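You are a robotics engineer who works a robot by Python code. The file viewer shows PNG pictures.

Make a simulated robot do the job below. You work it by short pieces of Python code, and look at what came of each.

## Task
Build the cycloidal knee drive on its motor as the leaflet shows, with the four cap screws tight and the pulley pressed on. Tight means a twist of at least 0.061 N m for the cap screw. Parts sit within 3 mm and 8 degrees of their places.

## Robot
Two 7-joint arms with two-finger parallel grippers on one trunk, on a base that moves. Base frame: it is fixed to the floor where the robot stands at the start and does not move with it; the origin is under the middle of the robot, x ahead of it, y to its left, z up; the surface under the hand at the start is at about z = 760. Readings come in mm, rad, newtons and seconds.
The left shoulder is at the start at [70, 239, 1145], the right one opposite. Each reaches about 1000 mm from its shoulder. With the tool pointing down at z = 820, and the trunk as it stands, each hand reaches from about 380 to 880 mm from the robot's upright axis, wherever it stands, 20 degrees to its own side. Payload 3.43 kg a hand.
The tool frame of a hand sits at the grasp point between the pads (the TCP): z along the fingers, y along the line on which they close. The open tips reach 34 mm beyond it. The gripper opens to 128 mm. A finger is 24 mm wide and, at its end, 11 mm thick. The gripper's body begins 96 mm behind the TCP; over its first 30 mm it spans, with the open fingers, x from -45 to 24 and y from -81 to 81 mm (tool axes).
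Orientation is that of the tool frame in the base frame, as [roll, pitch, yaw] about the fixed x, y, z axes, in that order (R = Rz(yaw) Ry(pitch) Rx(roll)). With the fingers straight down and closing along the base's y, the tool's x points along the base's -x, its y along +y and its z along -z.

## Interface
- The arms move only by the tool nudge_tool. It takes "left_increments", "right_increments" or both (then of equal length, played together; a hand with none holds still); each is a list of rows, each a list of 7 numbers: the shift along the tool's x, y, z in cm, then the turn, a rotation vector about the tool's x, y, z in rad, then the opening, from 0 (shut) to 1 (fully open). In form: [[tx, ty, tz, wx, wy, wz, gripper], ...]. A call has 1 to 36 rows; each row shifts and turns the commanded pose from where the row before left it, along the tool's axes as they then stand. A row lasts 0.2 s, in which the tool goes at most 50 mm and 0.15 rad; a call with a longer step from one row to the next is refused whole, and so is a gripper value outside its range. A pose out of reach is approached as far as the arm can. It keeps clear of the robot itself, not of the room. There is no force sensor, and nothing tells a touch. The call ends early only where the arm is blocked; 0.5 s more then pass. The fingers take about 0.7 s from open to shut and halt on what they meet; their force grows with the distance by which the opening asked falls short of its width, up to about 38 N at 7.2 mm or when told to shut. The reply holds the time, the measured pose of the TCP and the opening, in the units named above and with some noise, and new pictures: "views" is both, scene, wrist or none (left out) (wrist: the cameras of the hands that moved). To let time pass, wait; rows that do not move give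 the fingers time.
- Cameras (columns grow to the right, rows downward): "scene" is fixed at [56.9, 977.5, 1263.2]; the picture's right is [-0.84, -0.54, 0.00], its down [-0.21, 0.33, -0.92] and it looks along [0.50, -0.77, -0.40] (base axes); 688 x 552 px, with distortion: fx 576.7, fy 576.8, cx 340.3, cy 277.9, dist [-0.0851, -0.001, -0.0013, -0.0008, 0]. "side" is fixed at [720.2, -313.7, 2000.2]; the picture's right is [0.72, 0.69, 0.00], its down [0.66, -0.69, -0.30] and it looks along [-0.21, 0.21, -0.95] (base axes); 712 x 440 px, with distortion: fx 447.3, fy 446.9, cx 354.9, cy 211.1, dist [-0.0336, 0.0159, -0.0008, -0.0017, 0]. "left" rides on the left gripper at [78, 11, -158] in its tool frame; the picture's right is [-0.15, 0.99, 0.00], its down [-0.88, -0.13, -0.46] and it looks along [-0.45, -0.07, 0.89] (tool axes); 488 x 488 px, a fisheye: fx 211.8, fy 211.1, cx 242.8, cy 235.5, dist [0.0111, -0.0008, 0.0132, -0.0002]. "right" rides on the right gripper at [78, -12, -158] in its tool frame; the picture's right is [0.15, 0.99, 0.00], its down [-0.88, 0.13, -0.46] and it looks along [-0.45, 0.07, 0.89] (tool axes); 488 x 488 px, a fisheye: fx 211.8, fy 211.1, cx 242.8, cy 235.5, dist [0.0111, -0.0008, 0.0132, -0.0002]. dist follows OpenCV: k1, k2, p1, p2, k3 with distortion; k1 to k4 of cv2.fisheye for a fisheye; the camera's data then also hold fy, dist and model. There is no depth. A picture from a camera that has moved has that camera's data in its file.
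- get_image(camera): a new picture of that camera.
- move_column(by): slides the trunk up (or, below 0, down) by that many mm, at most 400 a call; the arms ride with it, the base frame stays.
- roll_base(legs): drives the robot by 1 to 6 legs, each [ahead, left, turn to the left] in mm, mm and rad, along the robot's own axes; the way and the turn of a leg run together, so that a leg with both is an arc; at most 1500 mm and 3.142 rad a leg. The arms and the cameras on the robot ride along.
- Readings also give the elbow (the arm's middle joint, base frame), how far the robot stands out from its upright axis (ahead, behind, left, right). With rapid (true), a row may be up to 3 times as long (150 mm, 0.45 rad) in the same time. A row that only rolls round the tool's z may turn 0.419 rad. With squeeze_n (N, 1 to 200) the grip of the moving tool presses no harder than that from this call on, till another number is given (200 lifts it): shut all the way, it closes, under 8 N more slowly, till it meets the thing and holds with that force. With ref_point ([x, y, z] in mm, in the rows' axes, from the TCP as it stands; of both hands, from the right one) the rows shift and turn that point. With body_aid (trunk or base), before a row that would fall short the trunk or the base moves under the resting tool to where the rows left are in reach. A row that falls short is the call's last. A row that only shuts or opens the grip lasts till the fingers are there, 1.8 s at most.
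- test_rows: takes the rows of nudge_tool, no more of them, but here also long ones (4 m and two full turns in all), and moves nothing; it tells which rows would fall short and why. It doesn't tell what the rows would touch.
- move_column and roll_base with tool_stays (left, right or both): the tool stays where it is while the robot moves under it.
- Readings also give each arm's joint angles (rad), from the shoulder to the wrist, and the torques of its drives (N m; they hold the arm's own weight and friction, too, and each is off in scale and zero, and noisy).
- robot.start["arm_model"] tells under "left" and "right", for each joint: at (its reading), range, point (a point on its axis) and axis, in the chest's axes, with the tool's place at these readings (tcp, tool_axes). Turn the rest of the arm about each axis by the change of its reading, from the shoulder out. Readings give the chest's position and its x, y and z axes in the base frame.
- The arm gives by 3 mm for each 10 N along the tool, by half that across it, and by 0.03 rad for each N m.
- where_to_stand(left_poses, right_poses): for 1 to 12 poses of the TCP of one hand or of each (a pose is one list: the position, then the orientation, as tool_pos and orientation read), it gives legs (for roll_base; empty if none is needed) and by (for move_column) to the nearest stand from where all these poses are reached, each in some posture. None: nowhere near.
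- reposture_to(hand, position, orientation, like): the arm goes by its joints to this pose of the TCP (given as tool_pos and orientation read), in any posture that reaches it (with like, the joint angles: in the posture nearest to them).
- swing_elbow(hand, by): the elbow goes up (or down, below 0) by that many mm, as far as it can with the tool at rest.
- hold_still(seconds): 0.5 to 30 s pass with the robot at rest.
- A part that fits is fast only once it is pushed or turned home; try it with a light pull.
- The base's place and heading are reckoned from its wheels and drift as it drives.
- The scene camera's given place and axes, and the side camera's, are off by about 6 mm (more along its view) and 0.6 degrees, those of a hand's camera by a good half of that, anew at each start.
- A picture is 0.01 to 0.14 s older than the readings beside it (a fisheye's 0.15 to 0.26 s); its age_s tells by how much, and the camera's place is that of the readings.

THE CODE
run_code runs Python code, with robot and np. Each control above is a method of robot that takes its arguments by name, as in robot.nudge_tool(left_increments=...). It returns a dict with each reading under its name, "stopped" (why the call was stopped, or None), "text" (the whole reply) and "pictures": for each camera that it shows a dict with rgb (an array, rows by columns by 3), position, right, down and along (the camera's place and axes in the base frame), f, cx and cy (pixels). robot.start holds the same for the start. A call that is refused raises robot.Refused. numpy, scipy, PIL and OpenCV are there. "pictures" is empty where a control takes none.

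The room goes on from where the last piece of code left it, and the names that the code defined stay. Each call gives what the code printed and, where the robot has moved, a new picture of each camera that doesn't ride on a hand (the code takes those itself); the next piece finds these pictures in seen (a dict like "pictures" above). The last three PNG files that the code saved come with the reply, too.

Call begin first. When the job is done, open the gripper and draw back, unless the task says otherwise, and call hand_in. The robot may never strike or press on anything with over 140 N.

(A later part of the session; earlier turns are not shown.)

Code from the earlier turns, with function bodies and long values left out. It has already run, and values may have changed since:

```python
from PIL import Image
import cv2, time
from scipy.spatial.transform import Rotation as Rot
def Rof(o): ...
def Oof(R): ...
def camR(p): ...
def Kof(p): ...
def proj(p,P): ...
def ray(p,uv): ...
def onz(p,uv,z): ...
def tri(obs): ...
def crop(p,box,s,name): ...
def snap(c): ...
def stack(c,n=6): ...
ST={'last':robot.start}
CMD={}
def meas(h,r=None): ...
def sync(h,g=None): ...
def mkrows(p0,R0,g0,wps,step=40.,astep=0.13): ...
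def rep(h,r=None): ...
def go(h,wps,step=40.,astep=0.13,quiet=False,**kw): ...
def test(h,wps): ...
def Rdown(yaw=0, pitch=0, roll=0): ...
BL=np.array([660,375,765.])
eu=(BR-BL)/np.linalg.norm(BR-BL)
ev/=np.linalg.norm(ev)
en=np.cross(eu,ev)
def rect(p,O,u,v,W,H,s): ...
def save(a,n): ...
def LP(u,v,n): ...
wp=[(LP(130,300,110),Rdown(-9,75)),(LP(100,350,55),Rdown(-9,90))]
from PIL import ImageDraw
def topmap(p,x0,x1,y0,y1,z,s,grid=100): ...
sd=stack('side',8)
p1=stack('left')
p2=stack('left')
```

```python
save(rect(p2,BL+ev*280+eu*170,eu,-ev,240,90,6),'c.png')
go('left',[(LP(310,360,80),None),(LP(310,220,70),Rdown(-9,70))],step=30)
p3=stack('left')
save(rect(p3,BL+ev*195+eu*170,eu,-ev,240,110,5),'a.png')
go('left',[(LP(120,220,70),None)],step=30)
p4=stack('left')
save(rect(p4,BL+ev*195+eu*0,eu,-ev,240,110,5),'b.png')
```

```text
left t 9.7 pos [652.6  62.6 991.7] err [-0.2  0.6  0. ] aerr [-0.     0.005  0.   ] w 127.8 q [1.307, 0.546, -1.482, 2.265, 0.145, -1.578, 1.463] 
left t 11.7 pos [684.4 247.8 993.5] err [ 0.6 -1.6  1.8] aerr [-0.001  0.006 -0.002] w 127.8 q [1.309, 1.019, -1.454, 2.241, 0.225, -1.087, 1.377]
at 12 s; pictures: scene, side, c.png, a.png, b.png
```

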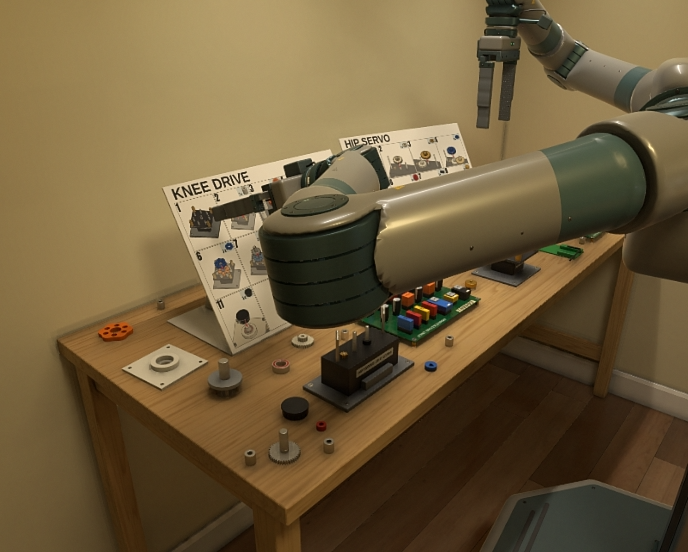

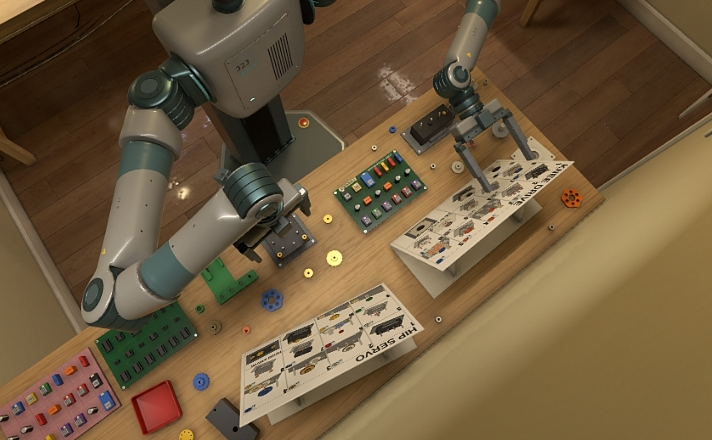

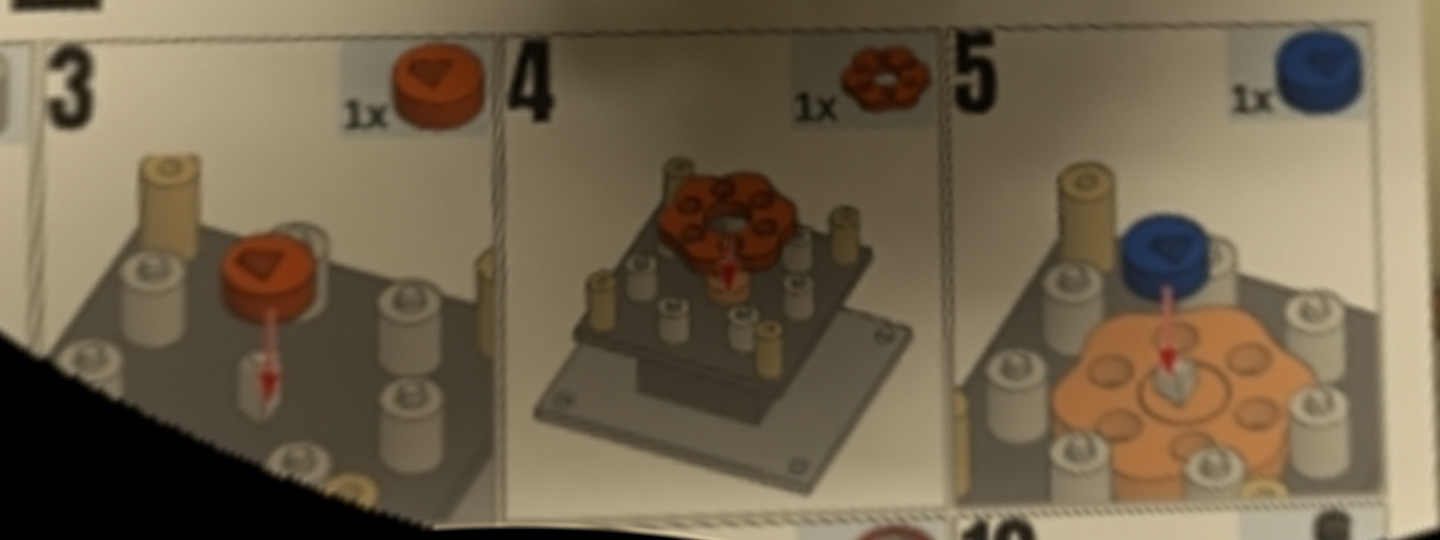

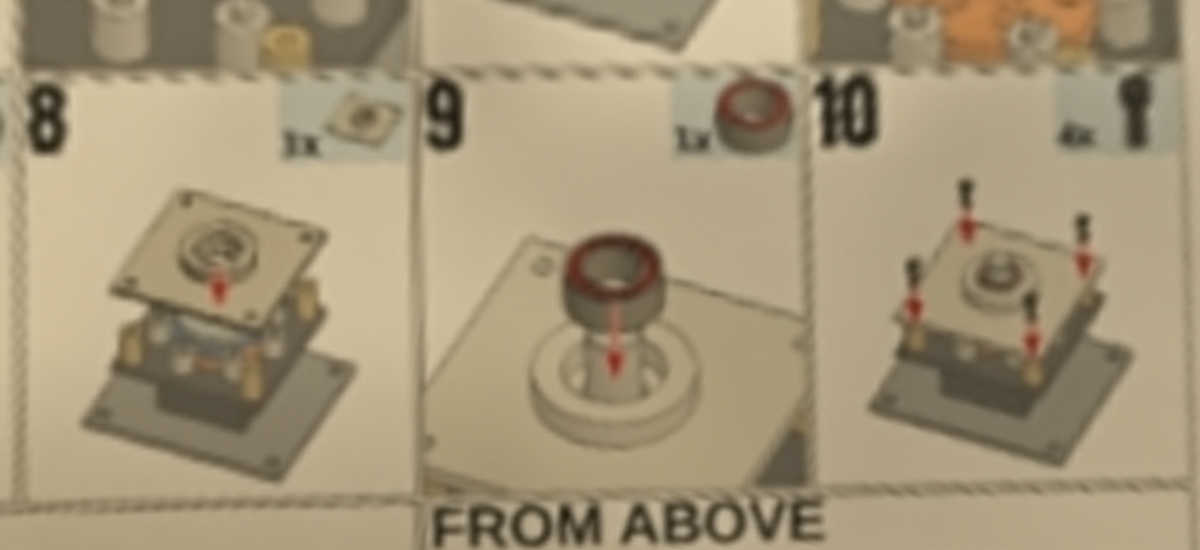

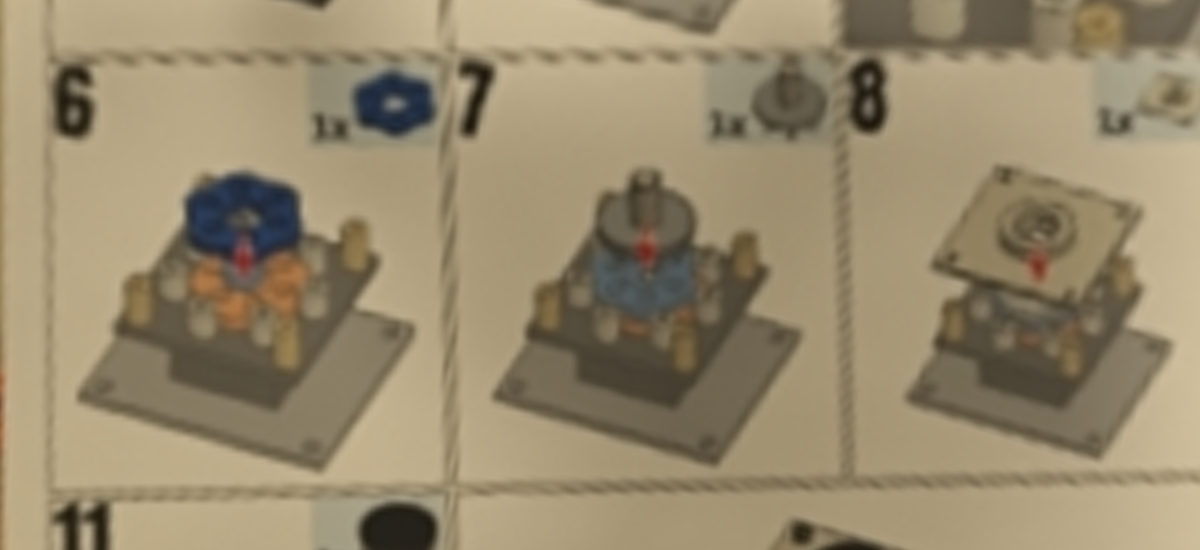

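```python
go('left',[((560,280,1020),Rdown(-9,30)),((520,330,980),Rdown(0,0))],step=35)
test('right',[((400,-235,920),Rdown(0))])
go('right',[((410,-235,920),Rdown(0))],step=35)
p=stack('right'); crop(p,(0,0,488,330),2.5,'a.png')
topmap(p,270,450,-330,-130,830,5,50).save('b.png')
```

```text
left t 14.5 pos [519.3 330.6 980.4] err [-0.7  0.6  0.4] aerr [-0.006  0.001  0.004] w 127.8 q [1.66, 1.052, -1.484, 2.047, 1.686, -1.691, 1.005] 
every row is in reach
right t 17.0 pos [ 410.1 -234.9  921.2] err [0.1 0.1 1.2] aerr [-0.     0.002 -0.001] w 127.9 q [1.534, 0.946, -1.473, 2.436, -1.536, 1.63, -1.651]
at 17 s; pictures: scene, side, a.png, b.png
```

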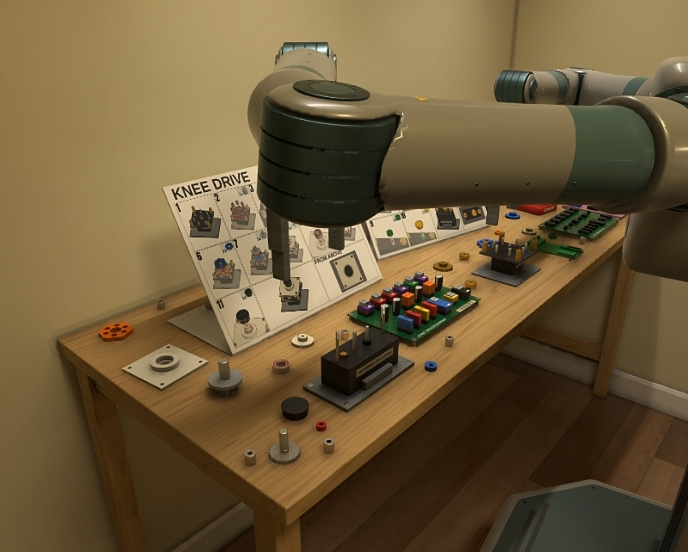

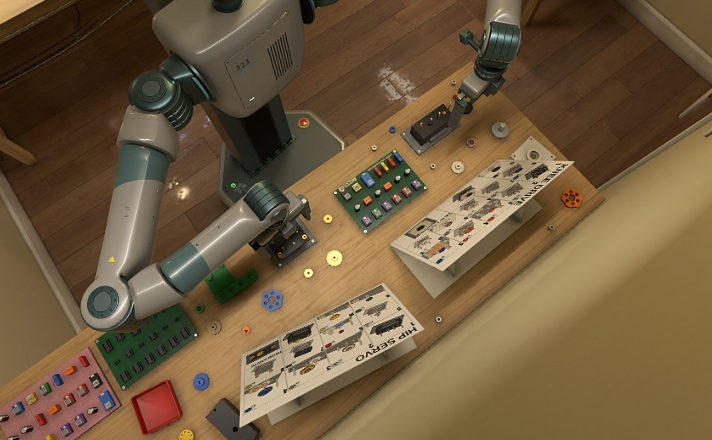

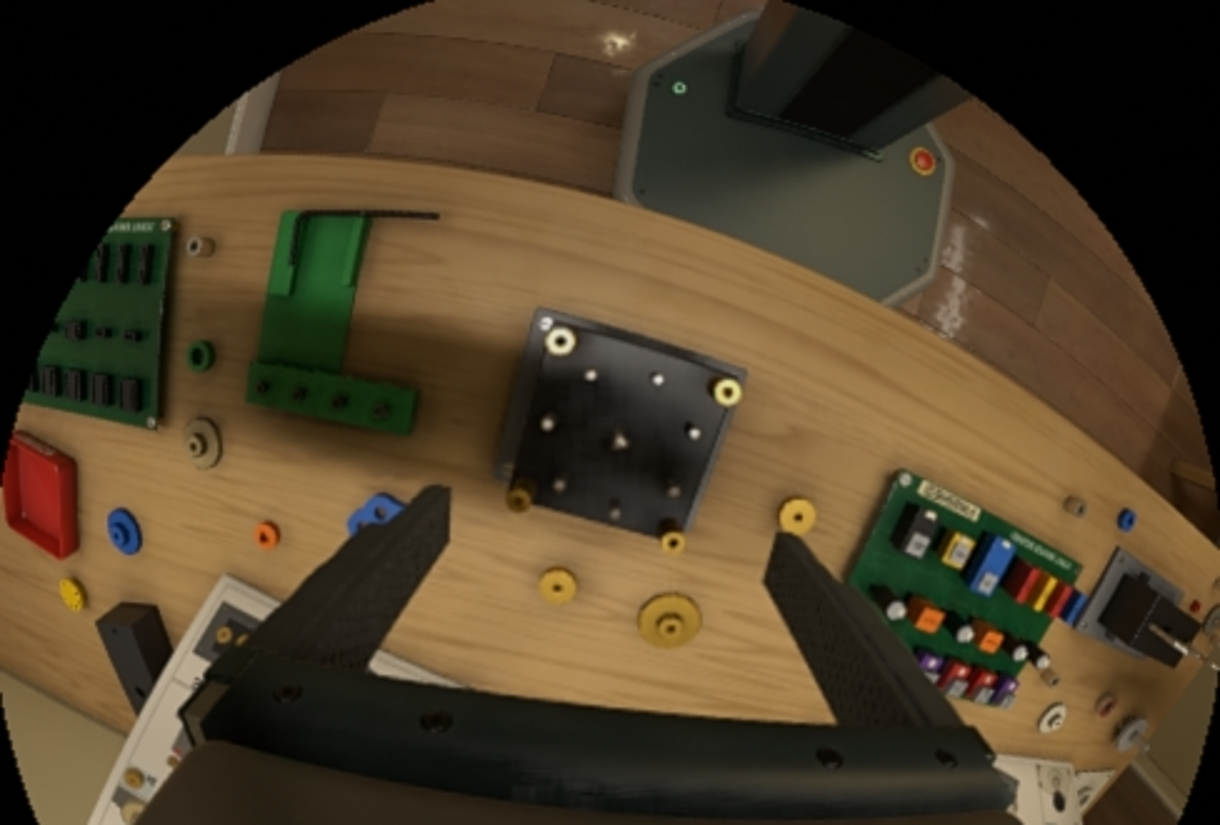

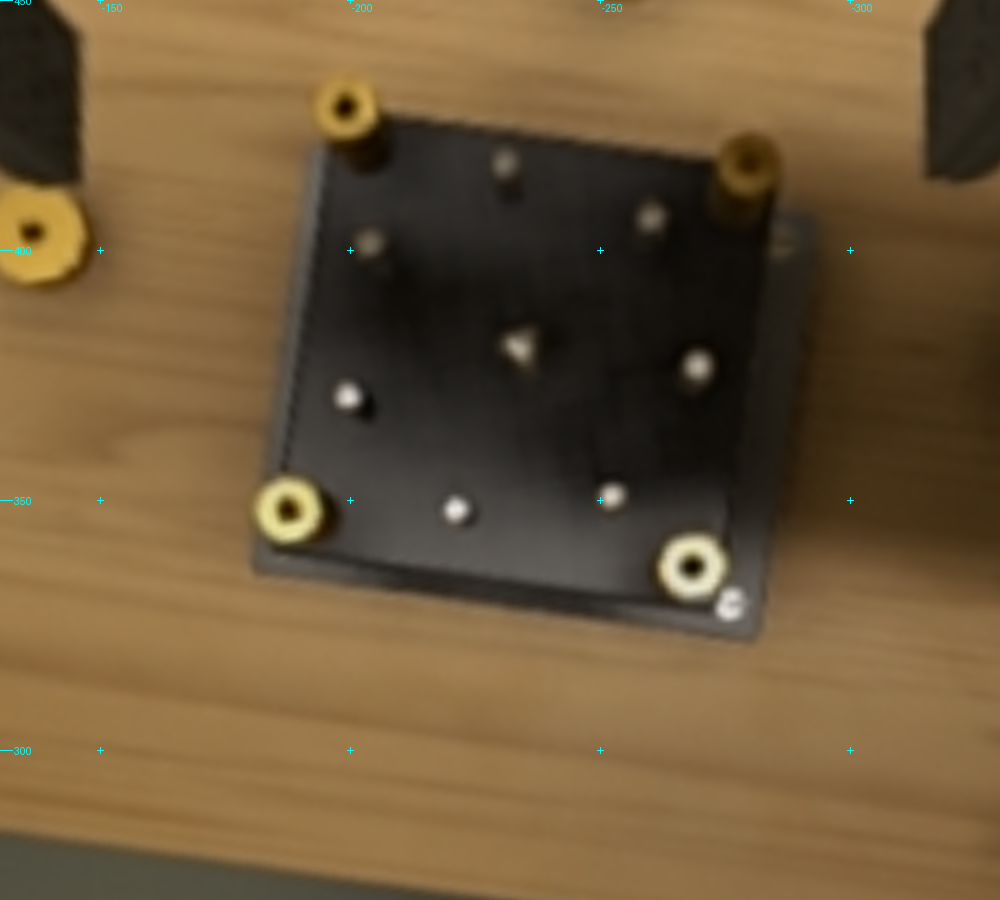

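```python
t0=time.time()
for i in range(5):
    r=robot.get_image(camera='right'); p=r['pictures']['right']; print(p['position'],np.array(p['along'])*1000,p['age_s'],list(r.keys()) if i==0 else '')
print(time.time()-t0)
for i in range(4):
    r=robot.hold_still(seconds=0.5); print(r['t'],r['right_tool_pos'],r['right_orientation'],r['right_joint angles'],r['right_joint torques'],r['chest position'])
print(r['text'])
for y in (60,-60,-120,-180,-240):
    test('right',[((420,-235,900),Rdown(y/2)),(None,Rdown(y))])
test('left',[((450,0,950),Rdown(-20)),((380,-235,870),Rdown(-40))])
```

```text
[ 333.3 -246.7 1081.2] [ 449.5   65.4 -890.8] 0.174 ['stopped', 'text', 'taken', 'pictures']
[ 333.3 -246.7 1081.2] [ 449.5   65.4 -890.8] 0.174 
[ 333.3 -246.7 1081.2] [ 449.5   65.4 -890.8] 0.174 
[ 333.3 -246.7 1081.2] [ 449.5   65.4 -890.8] 0.174 
[ 333.3 -246.7 1081.2] [ 449.5   65.4 -890.8] 0.174 
6.434273719787598
17.5 [409.9, -234.4, 921.4] [3.142, -0.002, 3.141] [1.534, 0.946, -1.473, 2.438, -1.534, 1.63, -1.649] [26.72, 2.2, 11.85, -0.8, 0.39, 0.05, 0.17] [4.1, -0.1, 1145.1]
18.0 [410.0, -234.7, 921.6] [3.142, -0.002, 3.141] [1.534, 0.946, -1.473, 2.436, -1.534, 1.63, -1.651] [26.21, 2.07, 11.46, -0.31, 0.29, -0.06, 0.22] [4.1, -0.1, 1145.1]
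18.5 [410.0, -234.7, 921.6] [3.142, -0.002, 3.141] [1.534, 0.946, -1.473, 2.436, -1.534, 1.63, -1.651] [25.71, 1.92, 11.53, -0.21, 0.27, -0.06, 0.25] [4.1, -0.1, 1145.1]
19.1 [410.0, -234.7, 921.6] [3.142, -0.002, 3.141] [1.534, 0.946, -1.473, 2.436, -1.534, 1.63, -1.651] [25.64, 1.62, 11.55, -0.25, 0.3, -0.03, 0.26] [4.1, -0.1, 1145.1]
t: 19.1
left_tool_pos: [519.7, 330.5, 980.5]
left_orientation: [-3.138, 0.001, -3.138]
left_grip_width: 127.8
left_joint angles: [1.691, 1.052, -1.518, 2.046, 1.696, -1.679, 1.004]
left_joint torques: [14.67, -1.59, 6.73, -2.55, -0.07, -0.16, 0.03]
left_elbow: [309.2, 594.8, 1177.4]
right_tool_pos: [410.0, -234.7, 921.6]
right_orientation: [3.142, -0.002, 3.141]
right_grip_width: 127.9
right_joint angles: [1.534, 0.946, -1.473, 2.436, -1.534, 1.63, -1.651]
right_joint torques: [25.64, 1.62, 11.55, -0.25, 0.3, -0.03, 0.26]
right_elbow: [346.7, -567.0, 1139.3]
trunk travel left (down, up): [-625.0, 315.0]
robot x, y, heading: [0.3, -1.7, 0.001]
stands out: [574.0, 299.0, 669.0, 639.0]
chest position: [4.1, -0.1, 1145.1]
chest axes: [[1.0, 0.0, -0.0035], [0.0, 1.0, -0.0003], [0.0035, 0.0003, 1.0]]
every row is in reach
every row is in reach
every row is in reach
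every row is in reach
every row is in reach
left hand would fall short: row 2 (row 2: the arm would meet the other arm; short by 93.0 mm and 0.14 rad; the last pose is in reach with the trunk moved by -250.0 mm; with body_aid the robot looks for a place from which the rows are in reach)
at 19 s; pictures: scene, side
```

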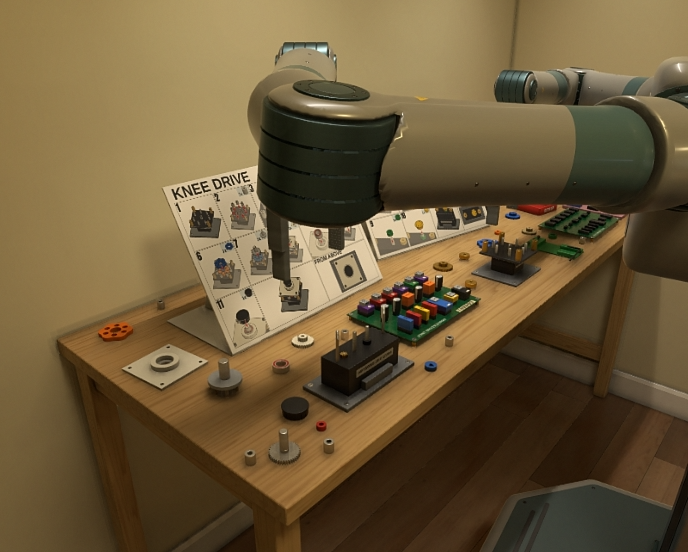

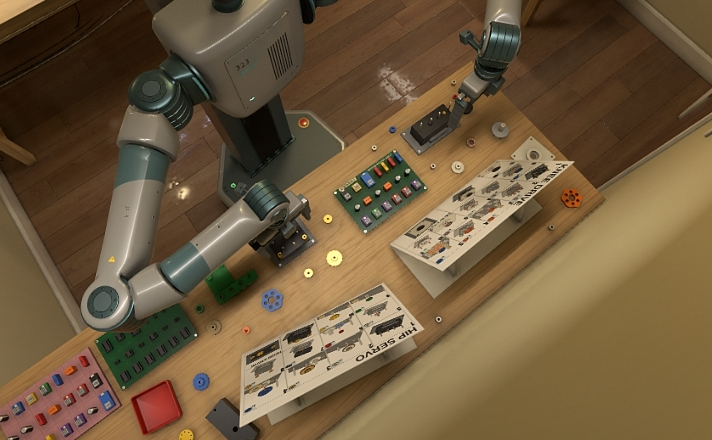

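```python
a=snap('right')['rgb'].astype(float); b=snap('right')['rgb'].astype(float); print('noise',(a-b)[100:200,150:350].std())
TOOLCAM={}
for h in('left','right'):
    p=robot.get_image(camera=h)['pictures'][h]; P,R=meas(h,r)
    print(h,R.T@(p['position']-P),(R.T@camR(p)).T)
def shot(h,n=2,wait=0.5):
    if wait: ST['last']=robot.hold_still(seconds=wait)
    p=stack(h,n); P,R=meas(h); p['P']=P; p['R']=R; p['h']=h; p['w']=ST['last'][h+'_grip_width']; p['q']=np.array(ST['last'][h+'_joint angles']); p['cmd']=(CMD[h][0].copy(),CMD[h][1].copy())
    return p
CALR=[]
poses=[((410,-235,885),(0,0)),((440,-200,930),(30,0)),((400,-215,885),(60,0)),((420,-260,960),(0,15)),((400,-265,885),(-40,0)),((385,-265,885),(-90,0)),((370,-260,920),(-135,0)),((365,-235,885),(-180,0)),((390,-215,890),(-225,0)),((400,-235,900),(-160,-15)),((400,-280,900),(-90,20)),((440,-235,900),(-20,0,15))]
for P,a in poses:
    R=Rdown(*a)
    if not go('right',[(P,R)],astep=0.14,quiet=True): break
    CALR.append(shot('right')); rep('right')
W=Image.new('RGB',(488*4,330*3))
for i,p in enumerate(CALR): W.paste(Image.fromarray(p['rgb'][:330]),(488*(i%4),330*(i//4)))
W.save('a.png')
```

```text
noise 1.093063828445327
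left [  75.594   12.703 -158.422] [[-0.148  0.989  0.002]
 [-0.881 -0.131 -0.455]
 [-0.45  -0.07   0.89 ]]
right [  77.013  -11.911 -159.941] [[ 0.147  0.989  0.001]
 [-0.88   0.131 -0.456]
 [-0.451  0.066  0.89 ]]
right t 20.5 pos [ 410.6 -233.7  886.7] err [0.6 1.3 1.7] aerr [-0.     0.002 -0.001] w 127.9 q [1.459, 0.946, -1.508, 2.435, -1.635, 1.602, -1.655] 
right t 22.3 pos [ 439.2 -199.6  931.4] err [-0.8  0.4  1.4] aerr [ 0.005 -0.    -0.004] w 127.9 q [1.536, 0.833, -1.445, 2.344, -1.524, 1.653, -2.15] 
right t 24.1 pos [ 398.3 -215.1  885. ] err [-1.7 -0.1  0. ] aerr [-0.003 -0.003 -0.003] w 127.9 q [1.468, 0.887, -1.508, 2.47, -1.63, 1.614, -2.609] 
right t 25.8 pos [ 410.  -236.   919.6] err [-10.   24.  -40.4] aerr [-0.076  0.131  0.572] w 127.9 q [1.504, 0.983, -1.428, 2.52, -1.641, 1.613, -2.19] 
right t 28.1 pos [ 387.  -255.9  852.4] err [-13.    9.1 -32.6] aerr [-0.053  0.123  0.579] w 127.9 q [1.388, 0.949, -1.529, 2.421, -1.63, 1.674, -1.553] 
right t 30.2 pos [ 366.  -245.5  853.3] err [-19.   19.5 -31.7] aerr [0.006 0.107 0.807] w 127.9 q [1.356, 0.955, -1.496, 2.489, -1.632, 1.648, -0.845] STOP:stopped in row 7 (right hand): the arm was blocked; the commanded pose is now the measured one
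t: 30.2
left_tool_pos: [522.9, 327.8, 979.6]
left_orientation: [-3.141, -0.002, -3.141]
left_grip_width: 127.8
left_joint angles: [1.703, 1.044, -1.513, 2.039, 1.707, -1.691, 1.005]
left_joint torques: [14.72, 0.48, 6.75, -3.26, -0.14, 0.04, -0.03]
left_elbow: [312.5, 592.2, 1173.3]
right_tool_pos: [366.0, -245.5, 853.3]
right_orientation: [-3.048, -0.046, 2.376]
right_grip_width: 127.9
right_joint angles: [1.356, 0.955, -1.496, 2.489, -1.632, 1.648, -0.845]
right_joint torques: [25.32, 7.58, 8.13, -1.9, -0.21, 3.69, 0.66]
right_elbow: [339.5, -571.3, 1083.4]
right joints allow a turn about the tool's z of: [3.665, -2.094]
trunk travel left (down, up): [-619.0, 321.0]
robot x, y, heading: [0.7, -2.2, 0.001]
stands out: [576.0, 299.0, 666.0, 642.0]
chest position: [5.1, -1.6, 1137.7]
chest axes: [[1.0, -0.0004, -0.004], [0.0004, 1.0, 0.0007], [0.004, -0.0007, 1.0]]
stopped in row 7 (right hand): the arm was blocked; the commanded pose is now the measured one
at 30 s; pictures: scene, side, a.png
```

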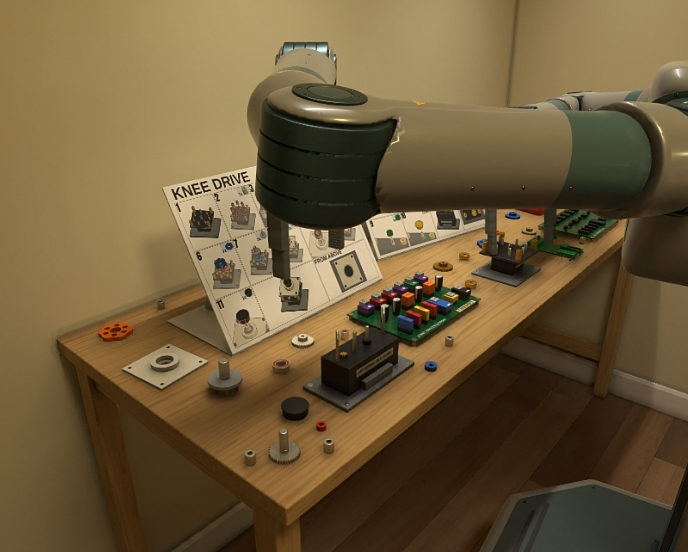

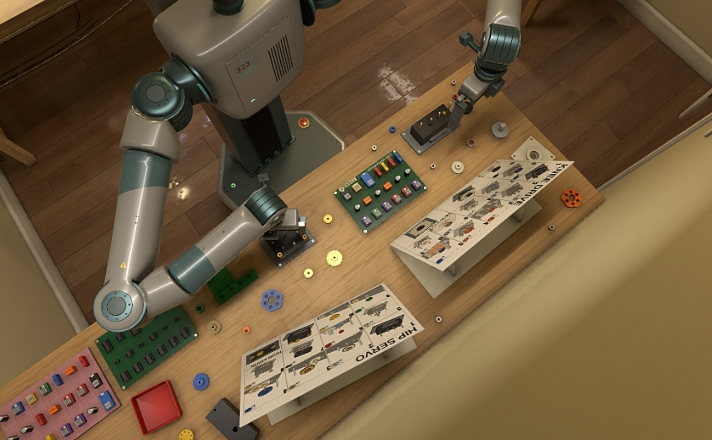

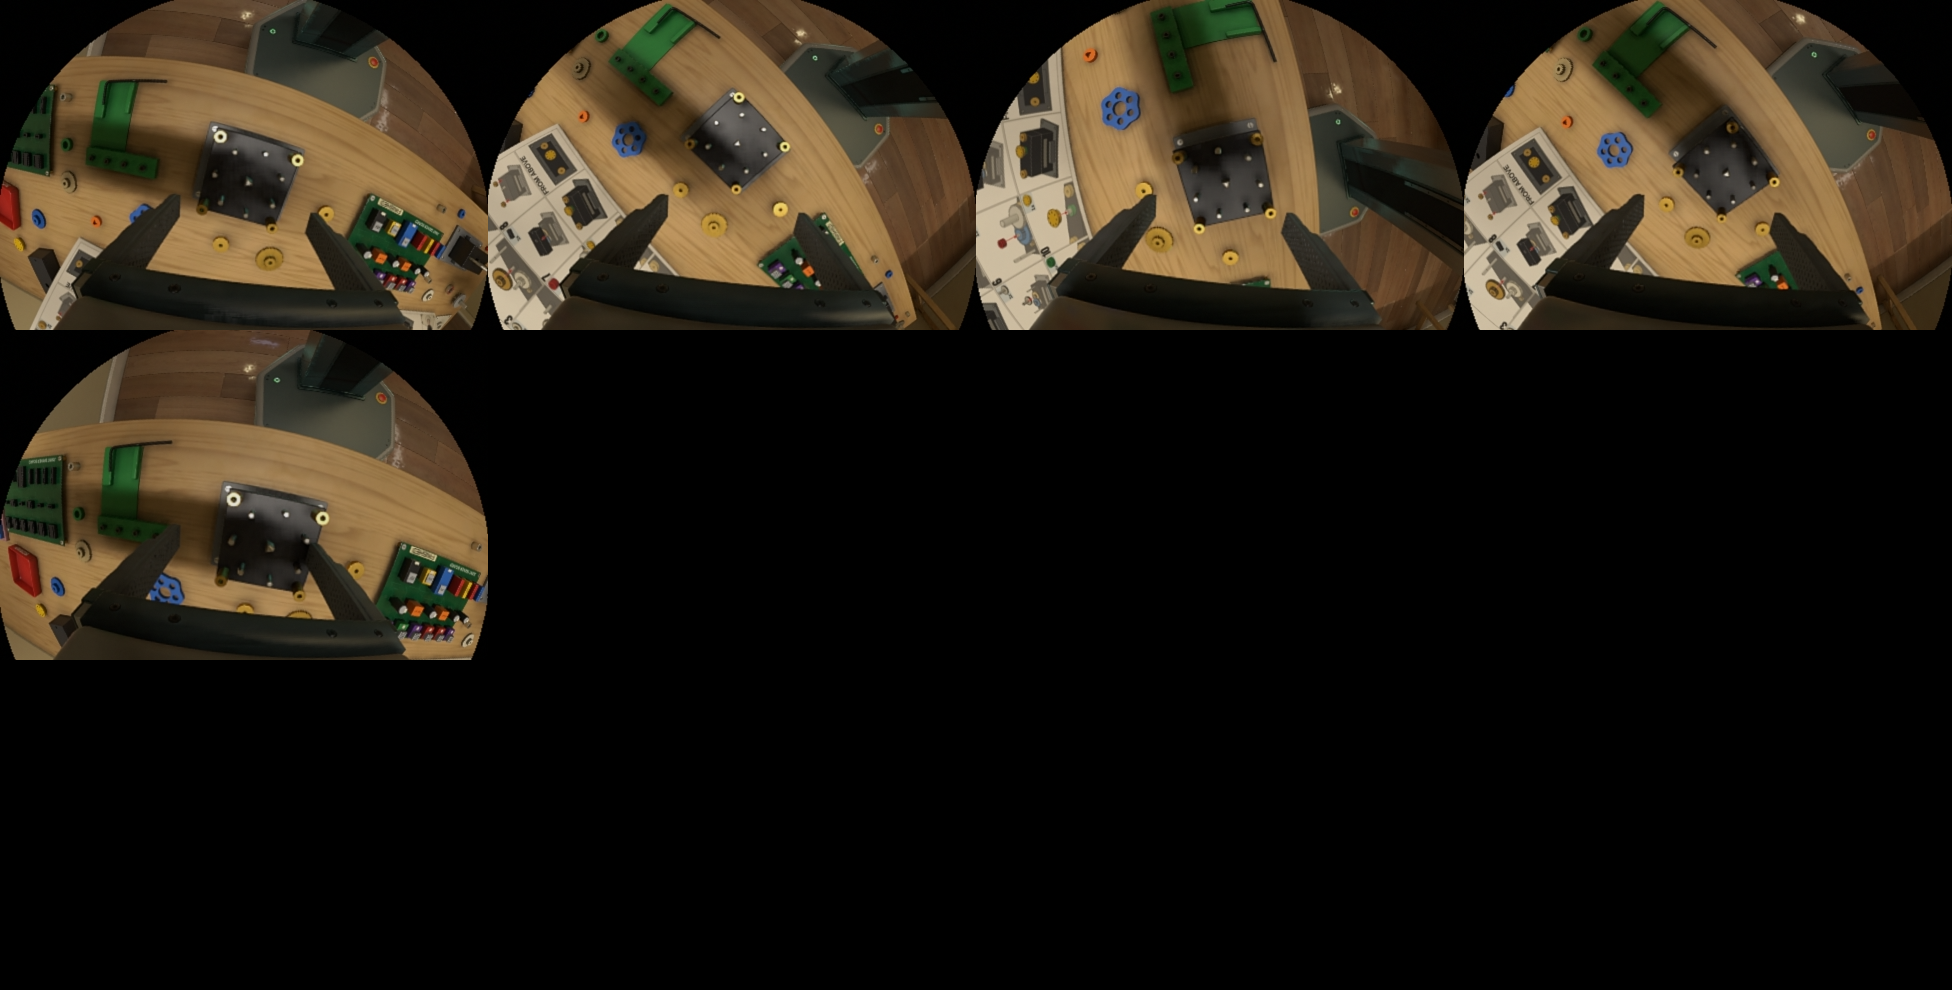

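```python
pb=snap('right'); crop(pb,(100,50,400,330),3,'a.png')
sync('right')
P,R,g=CMD['right']
R2=Rot.from_euler('z',8,degrees=True).as_matrix()@R
go('right',[(P+np.array([4,0,3]),R2),(P+np.array([25,0,70]),R2)],step=15)
print(ST['last']['text'])
def go(h,wps,step=40.,astep=0.13,quiet=False,check=True,tol=4.,atol=0.03,**kw):
    rows,p,R,g=mkrows(*CMD[h],wps,step,astep)
    if check and len(rows)<=36:
        t=robot.test_rows(**{h+'_increments':rows})['text']
        if 'every row is in reach' not in t: raise RuntimeError('REACH: '+t)
    for i in range(0,len(rows),36):
        r=robot.nudge_tool(**{h+'_increments':rows[i:i+36]},**kw); ST['last']=r
        extra=[l for l in r['text'].split('\n') if ('short' in l or 'stopped' in l or 'blocked' in l or 'back' in l)]
        if r['stopped'] or extra:
            CMD[h]=[p,R,g]; rep(h); print(extra); sync(h); raise RuntimeError('STOPPED')
    CMD[h]=[p,R,g]
    pm,Rm=meas(h)
    bad=np.linalg.norm(pm-p)>tol or np.linalg.norm(Rot.from_matrix(Rm@R.T).as_rotvec())>atol
    if not quiet or bad: rep(h)
    if bad: raise RuntimeError('OFF')
    return True
p=shot('right'); topmap(p,270,450,-330,-130,830,5,50).save('b.png')
```

```text
right t 32.1 pos [ 390.9 -243.5  922.5] err [-0.1  2.  -0.8] aerr [-0.022  0.006 -0.058] w 127.9 q [1.51, 0.923, -1.424, 2.424, -1.428, 1.735, -0.944] 
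t: 32.1
left_tool_pos: [519.1, 333.7, 979.6]
left_orientation: [-3.138, 0.0, -3.135]
left_grip_width: 127.8
left_joint angles: [1.7, 1.051, -1.508, 2.04, 1.707, -1.691, 1.004]
left_joint torques: [16.27, -1.62, 7.44, -3.69, -0.05, 0.02, -0.02]
left_elbow: [307.7, 596.3, 1169.9]
right_tool_pos: [390.9, -243.5, 922.5]
right_orientation: [-3.027, -0.037, 2.457]
right_grip_width: 127.9
right_joint angles: [1.51, 0.923, -1.424, 2.424, -1.428, 1.735, -0.944]
right_joint torques: [26.75, 1.77, 11.68, -0.81, 0.44, 0.14, 0.2]
right_elbow: [357.2, -559.6, 1126.1]
right joints allow a turn about the tool's z of: [4.014, -2.094]
trunk travel left (down, up): [-619.0, 321.0]
robot x, y, heading: [0.3, 3.5, -0.001]
stands out: [574.0, 299.0, 669.0, 634.0]
chest position: [4.2, 0.2, 1137.4]
chest axes: [[1.0, 0.0021, -0.0036], [-0.0021, 1.0, -0.0004], [0.0036, 0.0004, 1.0]]
at 33 s; pictures: scene, side, a.png, b.png
```

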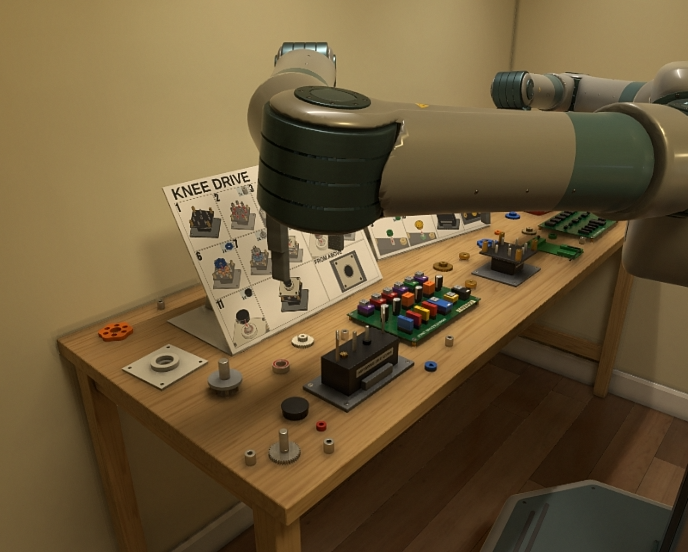

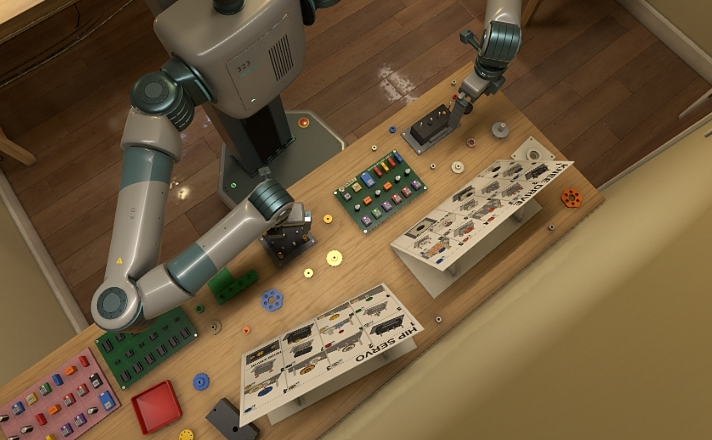

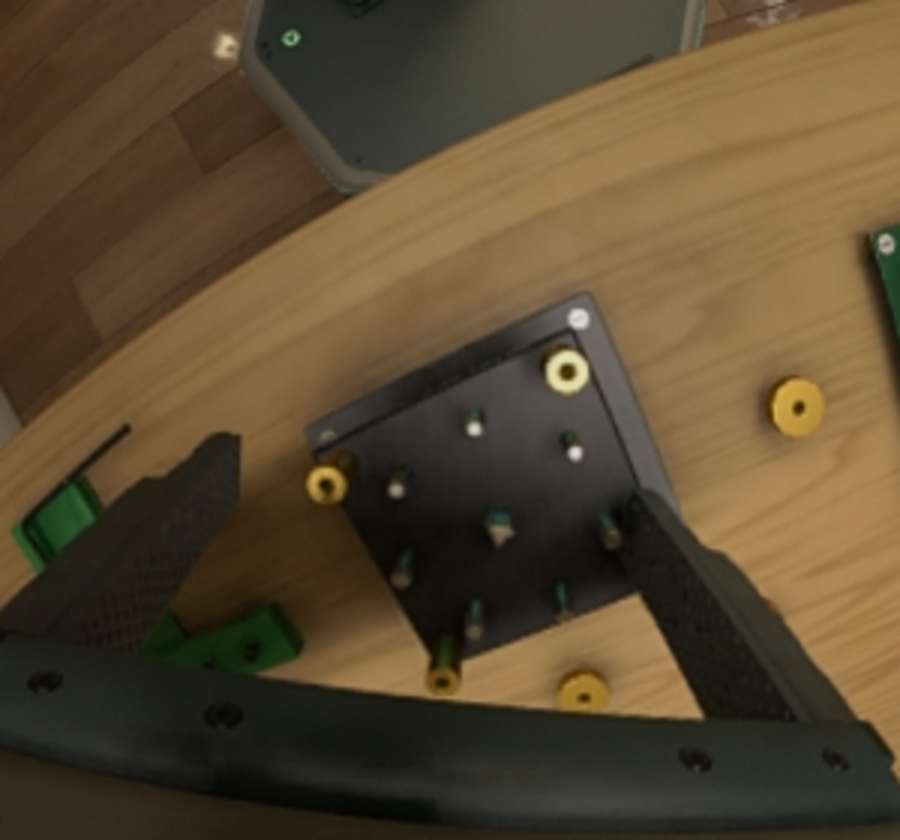

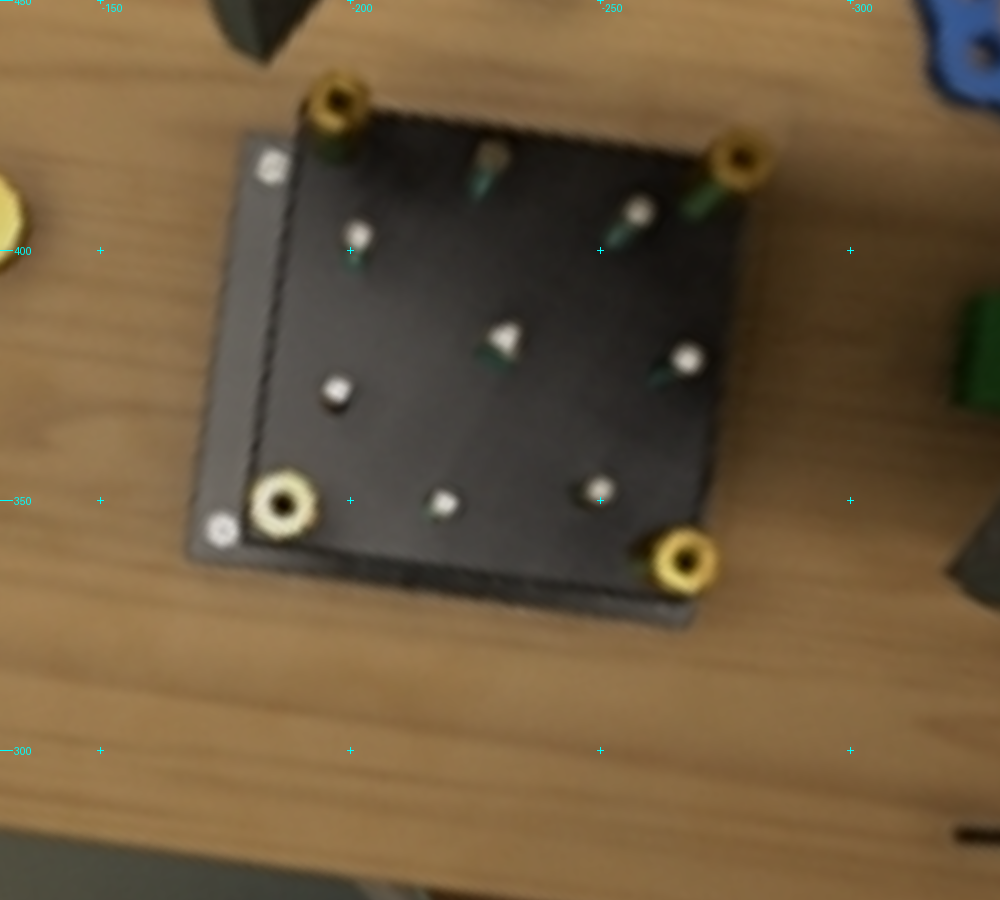

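```python
def settle(h,n=2,tol=0.5,atol=0.004):
    # in free air: move the true command so that the measured pose meets CMD
    for i in range(n):
        pm,Rm=meas(h); p,R,g=CMD[h]
        dp=p-pm; rv=Rot.from_matrix(Rm.T@R).as_rotvec()
        if np.linalg.norm(dp)<tol and np.linalg.norm(rv)<atol: break
        assert np.linalg.norm(dp)<15 and np.linalg.norm(rv)<0.12
        ST['last']=robot.nudge_tool(**{h+'_increments':[[float(x) for x in list(Rm.T@dp/10)+list(rv)+[g]]]})
sync('right'); sync('left')
go('right',[((460,-250,930),Rdown(-40))],tol=8); settle('right'); rep('right')
CALR=[]
poses=[((450,-260,900),(-40,0)),((450,-235,900),(0,0)),((470,-190,930),(35,0)),((440,-200,900),(60,0)),((470,-260,900),(10,0,12)),((450,-280,900),(-45,15)),((440,-290,900),(-90,0)),((430,-280,930),(-135,0)),((410,-235,900),(-180,0)),((420,-200,900),(-225,0)),((430,-235,905),(-170,12)),((430,-280,905),(-100,-12)),((450,-250,960),(-30,0))]
for P,a in poses:
    R=Rdown(*a)
    try: go('right',[(P,R)],quiet=True)
    except RuntimeError as e:
        print(P,a,e)
        if 'REACH' in str(e): continue
        break
    CALR.append(shot('right')); rep('right')
W=Image.new('RGB',(488*4,330*3))
for i,p in enumerate(CALR[:12]): W.paste(Image.fromarray(p['rgb'][:330]),(488*(i%4),330*(i//4)))
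W.resize((1300,660)).save('a.png')
```

```text
right t 33.6 pos [ 461.2 -249.5  929.9] err [ 1.2  0.5 -0.1] aerr [-0.008  0.003 -0.001] w 127.9 q [1.529, 0.946, -1.429, 2.281, -1.522, 1.674, -1.105] 
right t 34.9 pos [ 459.4 -250.7  928.6] err [-0.6 -0.7 -1.4] aerr [-0.003  0.001 -0.006] w 127.9 q [1.527, 0.951, -1.426, 2.286, -1.522, 1.674, -1.1] 
right t 36.3 pos [ 451.9 -260.6  899.5] err [ 1.9 -0.6 -0.5] aerr [-0.003  0.001 -0.006] w 127.9 q [1.468, 0.988, -1.449, 2.313, -1.592, 1.639, -1.114] 
right t 38.4 pos [ 450.2 -236.3  900.7] err [ 0.2 -1.3  0.7] aerr [-0.004  0.    -0.003] w 127.9 q [1.489, 0.927, -1.461, 2.32, -1.583, 1.637, -1.747] 
right t 40.4 pos [ 468.7 -190.4  932.3] err [-1.3 -0.4  2.3] aerr [ 0.002  0.    -0.003] w 127.9 q [1.517, 0.792, -1.433, 2.248, -1.543, 1.67, -2.295] 
right t 42.4 pos [ 438.4 -202.1  901.8] err [-1.6 -2.1  1.8] aerr [-0.004  0.001 -0.003] w 127.9 q [1.491, 0.84, -1.477, 2.344, -1.588, 1.634, -2.684] 
right t 44.8 pos [ 469.4 -261.3  901.8] err [-0.6 -1.3  1.8] aerr [-0.003 -0.002 -0.003] w 127.9 q [1.52, 0.859, -1.527, 2.283, -1.663, 1.798, -1.895] 
right t 47.4 pos [ 451.5 -281.1  900.3] err [ 1.5 -1.1  0.3] aerr [ 0.    -0.005 -0.   ] w 127.9 q [1.449, 0.962, -1.464, 2.45, -1.819, 1.794, -0.897] 
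right t 49.8 pos [ 438.6 -291.6  902. ] err [-1.4 -1.6  2. ] aerr [-0.003 -0.004 -0.002] w 127.9 q [1.368, 1.075, -1.351, 2.34, -1.618, 1.667, -0.314] 
right t 52.2 pos [ 428.7 -280.9  931.5] err [-1.3 -0.9  1.5] aerr [-0.004  0.    -0.006] w 127.9 q [1.405, 1.051, -1.295, 2.374, -1.536, 1.723, 0.538] 
right t 54.7 pos [ 410.5 -235.9  902.9] err [ 0.5 -0.9  2.9] aerr [-0.005 -0.001 -0.004] w 127.9 q [1.353, 0.942, -1.347, 2.442, -1.623, 1.7, 1.487] 
right t 57.1 pos [ 418.6 -200.7  901.3] err [-1.4 -0.7  1.3] aerr [-0.002  0.002  0.   ] w 127.9 q [1.335, 0.829, -1.326, 2.403, -1.63, 1.737, 2.337] 
right t 59.6 pos [ 429.7 -235.   907.7] err [-0.3 -0.   2.7] aerr [-0.006 -0.003 -0.008] w 127.9 q [1.36, 0.871, -1.344, 2.231, -1.449, 1.785, 1.21] 
right t 62.6 pos [ 429.4 -281.3  906.3] err [-0.6 -1.3  1.3] aerr [ 0.001  0.    -0.005] w 127.9 q [1.22, 1.183, -1.216, 2.368, -1.597, 1.478, -0.232] 
right t 65.6 pos [ 448.6 -251.2  960.2] err [-1.4 -1.2  0.2] aerr [-0.002 -0.006 -0.005] w 127.9 q [1.389, 0.935, -1.201, 2.316, -1.506, 1.81, -1.243]
at 66 s; pictures: scene, side, a.png
```

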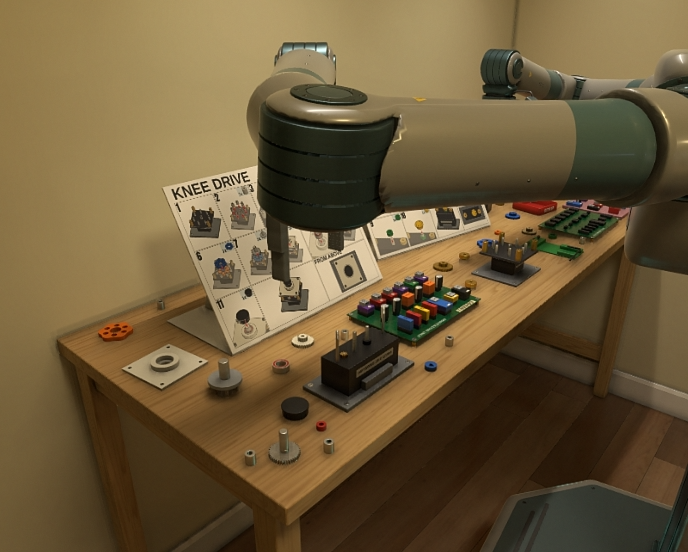

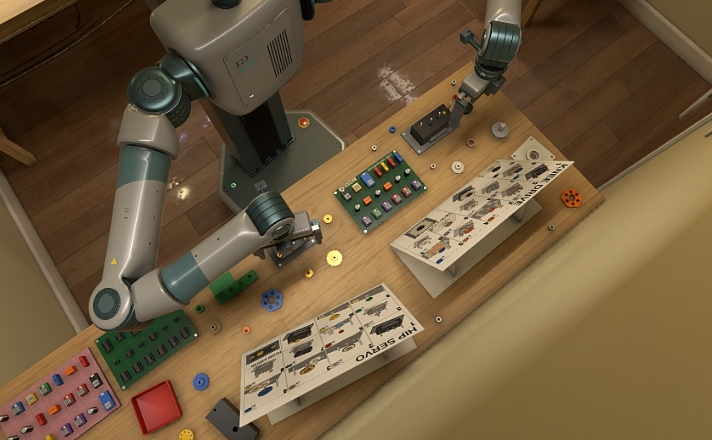

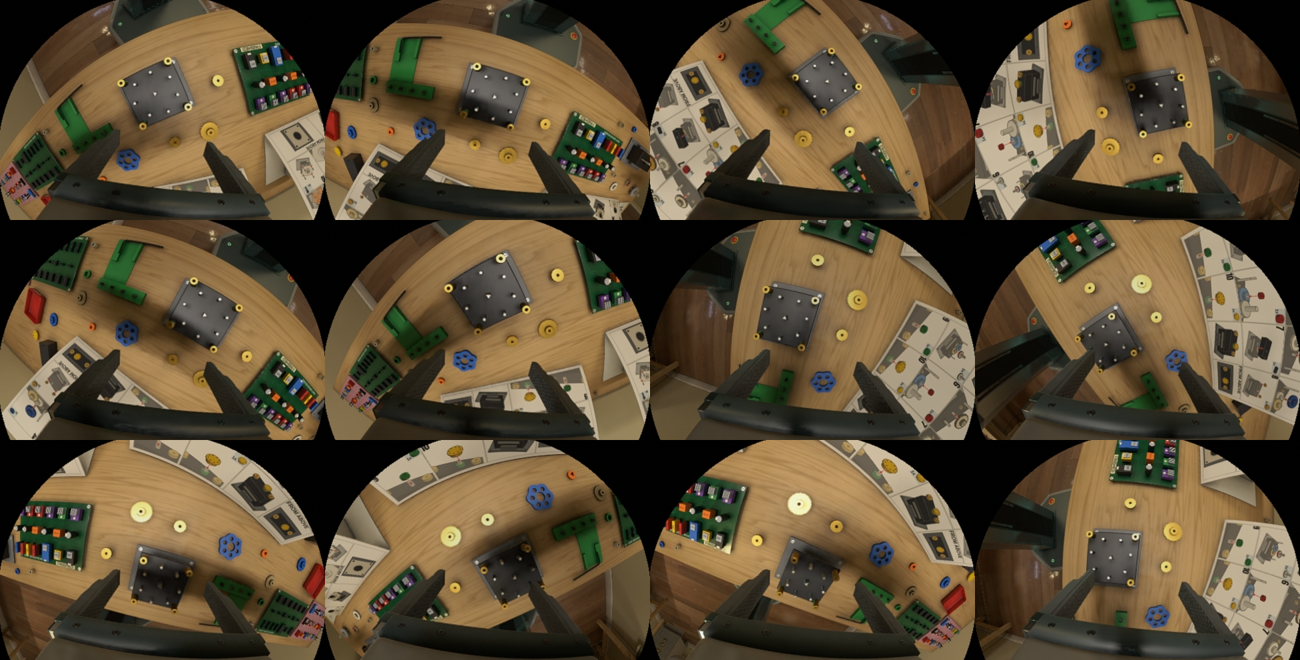

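```python
from scipy import ndimage as ndi
from scipy.optimize import least_squares
EX=np.array([1.,0,0]);EY=np.array([0,1.,0]);EZ=np.array([0,0,1.])
def patch(p,X,half,s):
    # top-down patch: up = +x, left = +y
    X=np.array(X,float); return rect(p,X+np.array([half,half,0]),-EY,-EX,2*half,2*half,s)
def p2w(X,half,s,u,v): return np.array([X[0]+half-(v+.5)/s,X[1]+half-(u+.5)/s,X[2]])
MASK={}
def handmask(h,w):
    m=np.zeros((488,488),np.uint8)
    cv2.circle(m,(243,235),236,1,-1)
    if h=='right':
        polys=[[(0,300),(68,275),(76,256),(150,204),(166,190),(185,190),(185,218),(150,268),(330,286),(302,232),(306,208),(324,210),(388,288),(488,310),(488,488),(0,488)]]
    else:
        polys=[[(0,330),(95,298),(152,232),(168,216),(184,216),(187,240),(157,295),(335,275),(302,220),(303,198),(322,198),(385,265),(488,270),(488,488),(0,488)]]
    for q in polys: cv2.fillPoly(m,[np.array(q,np.int32)],0)
    return m
for h in('left','right'): MASK[h]=handmask(h,128)
def visible(p,X,r=5):
    uv=proj(p,np.array(X)+np.array([[0,0,0],[r,0,0],[-r,0,0],[0,r,0],[0,-r,0]])); u=np.round(uv).astype(int)
    if (u<0).any() or (u>487).any(): return False
    return bool(MASK[p['h']][u[:,1],u[:,0]].all())
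def subpk(A,i,j):
    def f(a,b,c):
        d=a-2*b+c; return 0 if d>=0 else 0.5*(a-c)/d
    return i+f(A[i-1,j],A[i,j],A[i+1,j]),j+f(A[i,j-1],A[i,j],A[i,j+1])
def blob(p,X,sig,sign=-1,win=4,s=5):
    half=win+4*sig+2
    a=patch(p,X,half,s).astype(float)[...,:2].mean(2)
    A=sign*(ndi.gaussian_filter(a,sig*s*.8)-ndi.gaussian_filter(a,sig*s*1.3))
    n=A.shape[0]; yy,xx=np.mgrid[:n,:n]; B=np.where(np.hypot(xx-n/2,yy-n/2)<win*s,A,-1e9)
    i,j=np.unravel_index(B.argmax(),B.shape); v,u=subpk(A,i,j)
    return p2w(X,half,s,u,v),A[i,j],np.hypot(i-n/2,j-n/2)<win*s-1.5
p=CALR[1]
topmap(p,240,620,-560,220,765,1.8,50).save('a.png')
for i in (0,6,8):
    q=CALR[i]; print(q['R'].T@(q['position']-q['P']),(q['R'].T@camR(q)).T.ravel())
```

```text
[  78.425  -11.575 -160.649] [ 0.146  0.989  0.    -0.88   0.13  -0.457 -0.452  0.066  0.889]
[  78.408   -9.573 -158.271] [ 0.146  0.989  0.001 -0.881  0.131 -0.455 -0.45   0.066  0.89 ]
[  77.009  -11.585 -157.378] [ 0.147  0.989  0.001 -0.881  0.131 -0.455 -0.45   0.066  0.89 ]
at 66 s; pictures: a.png
```

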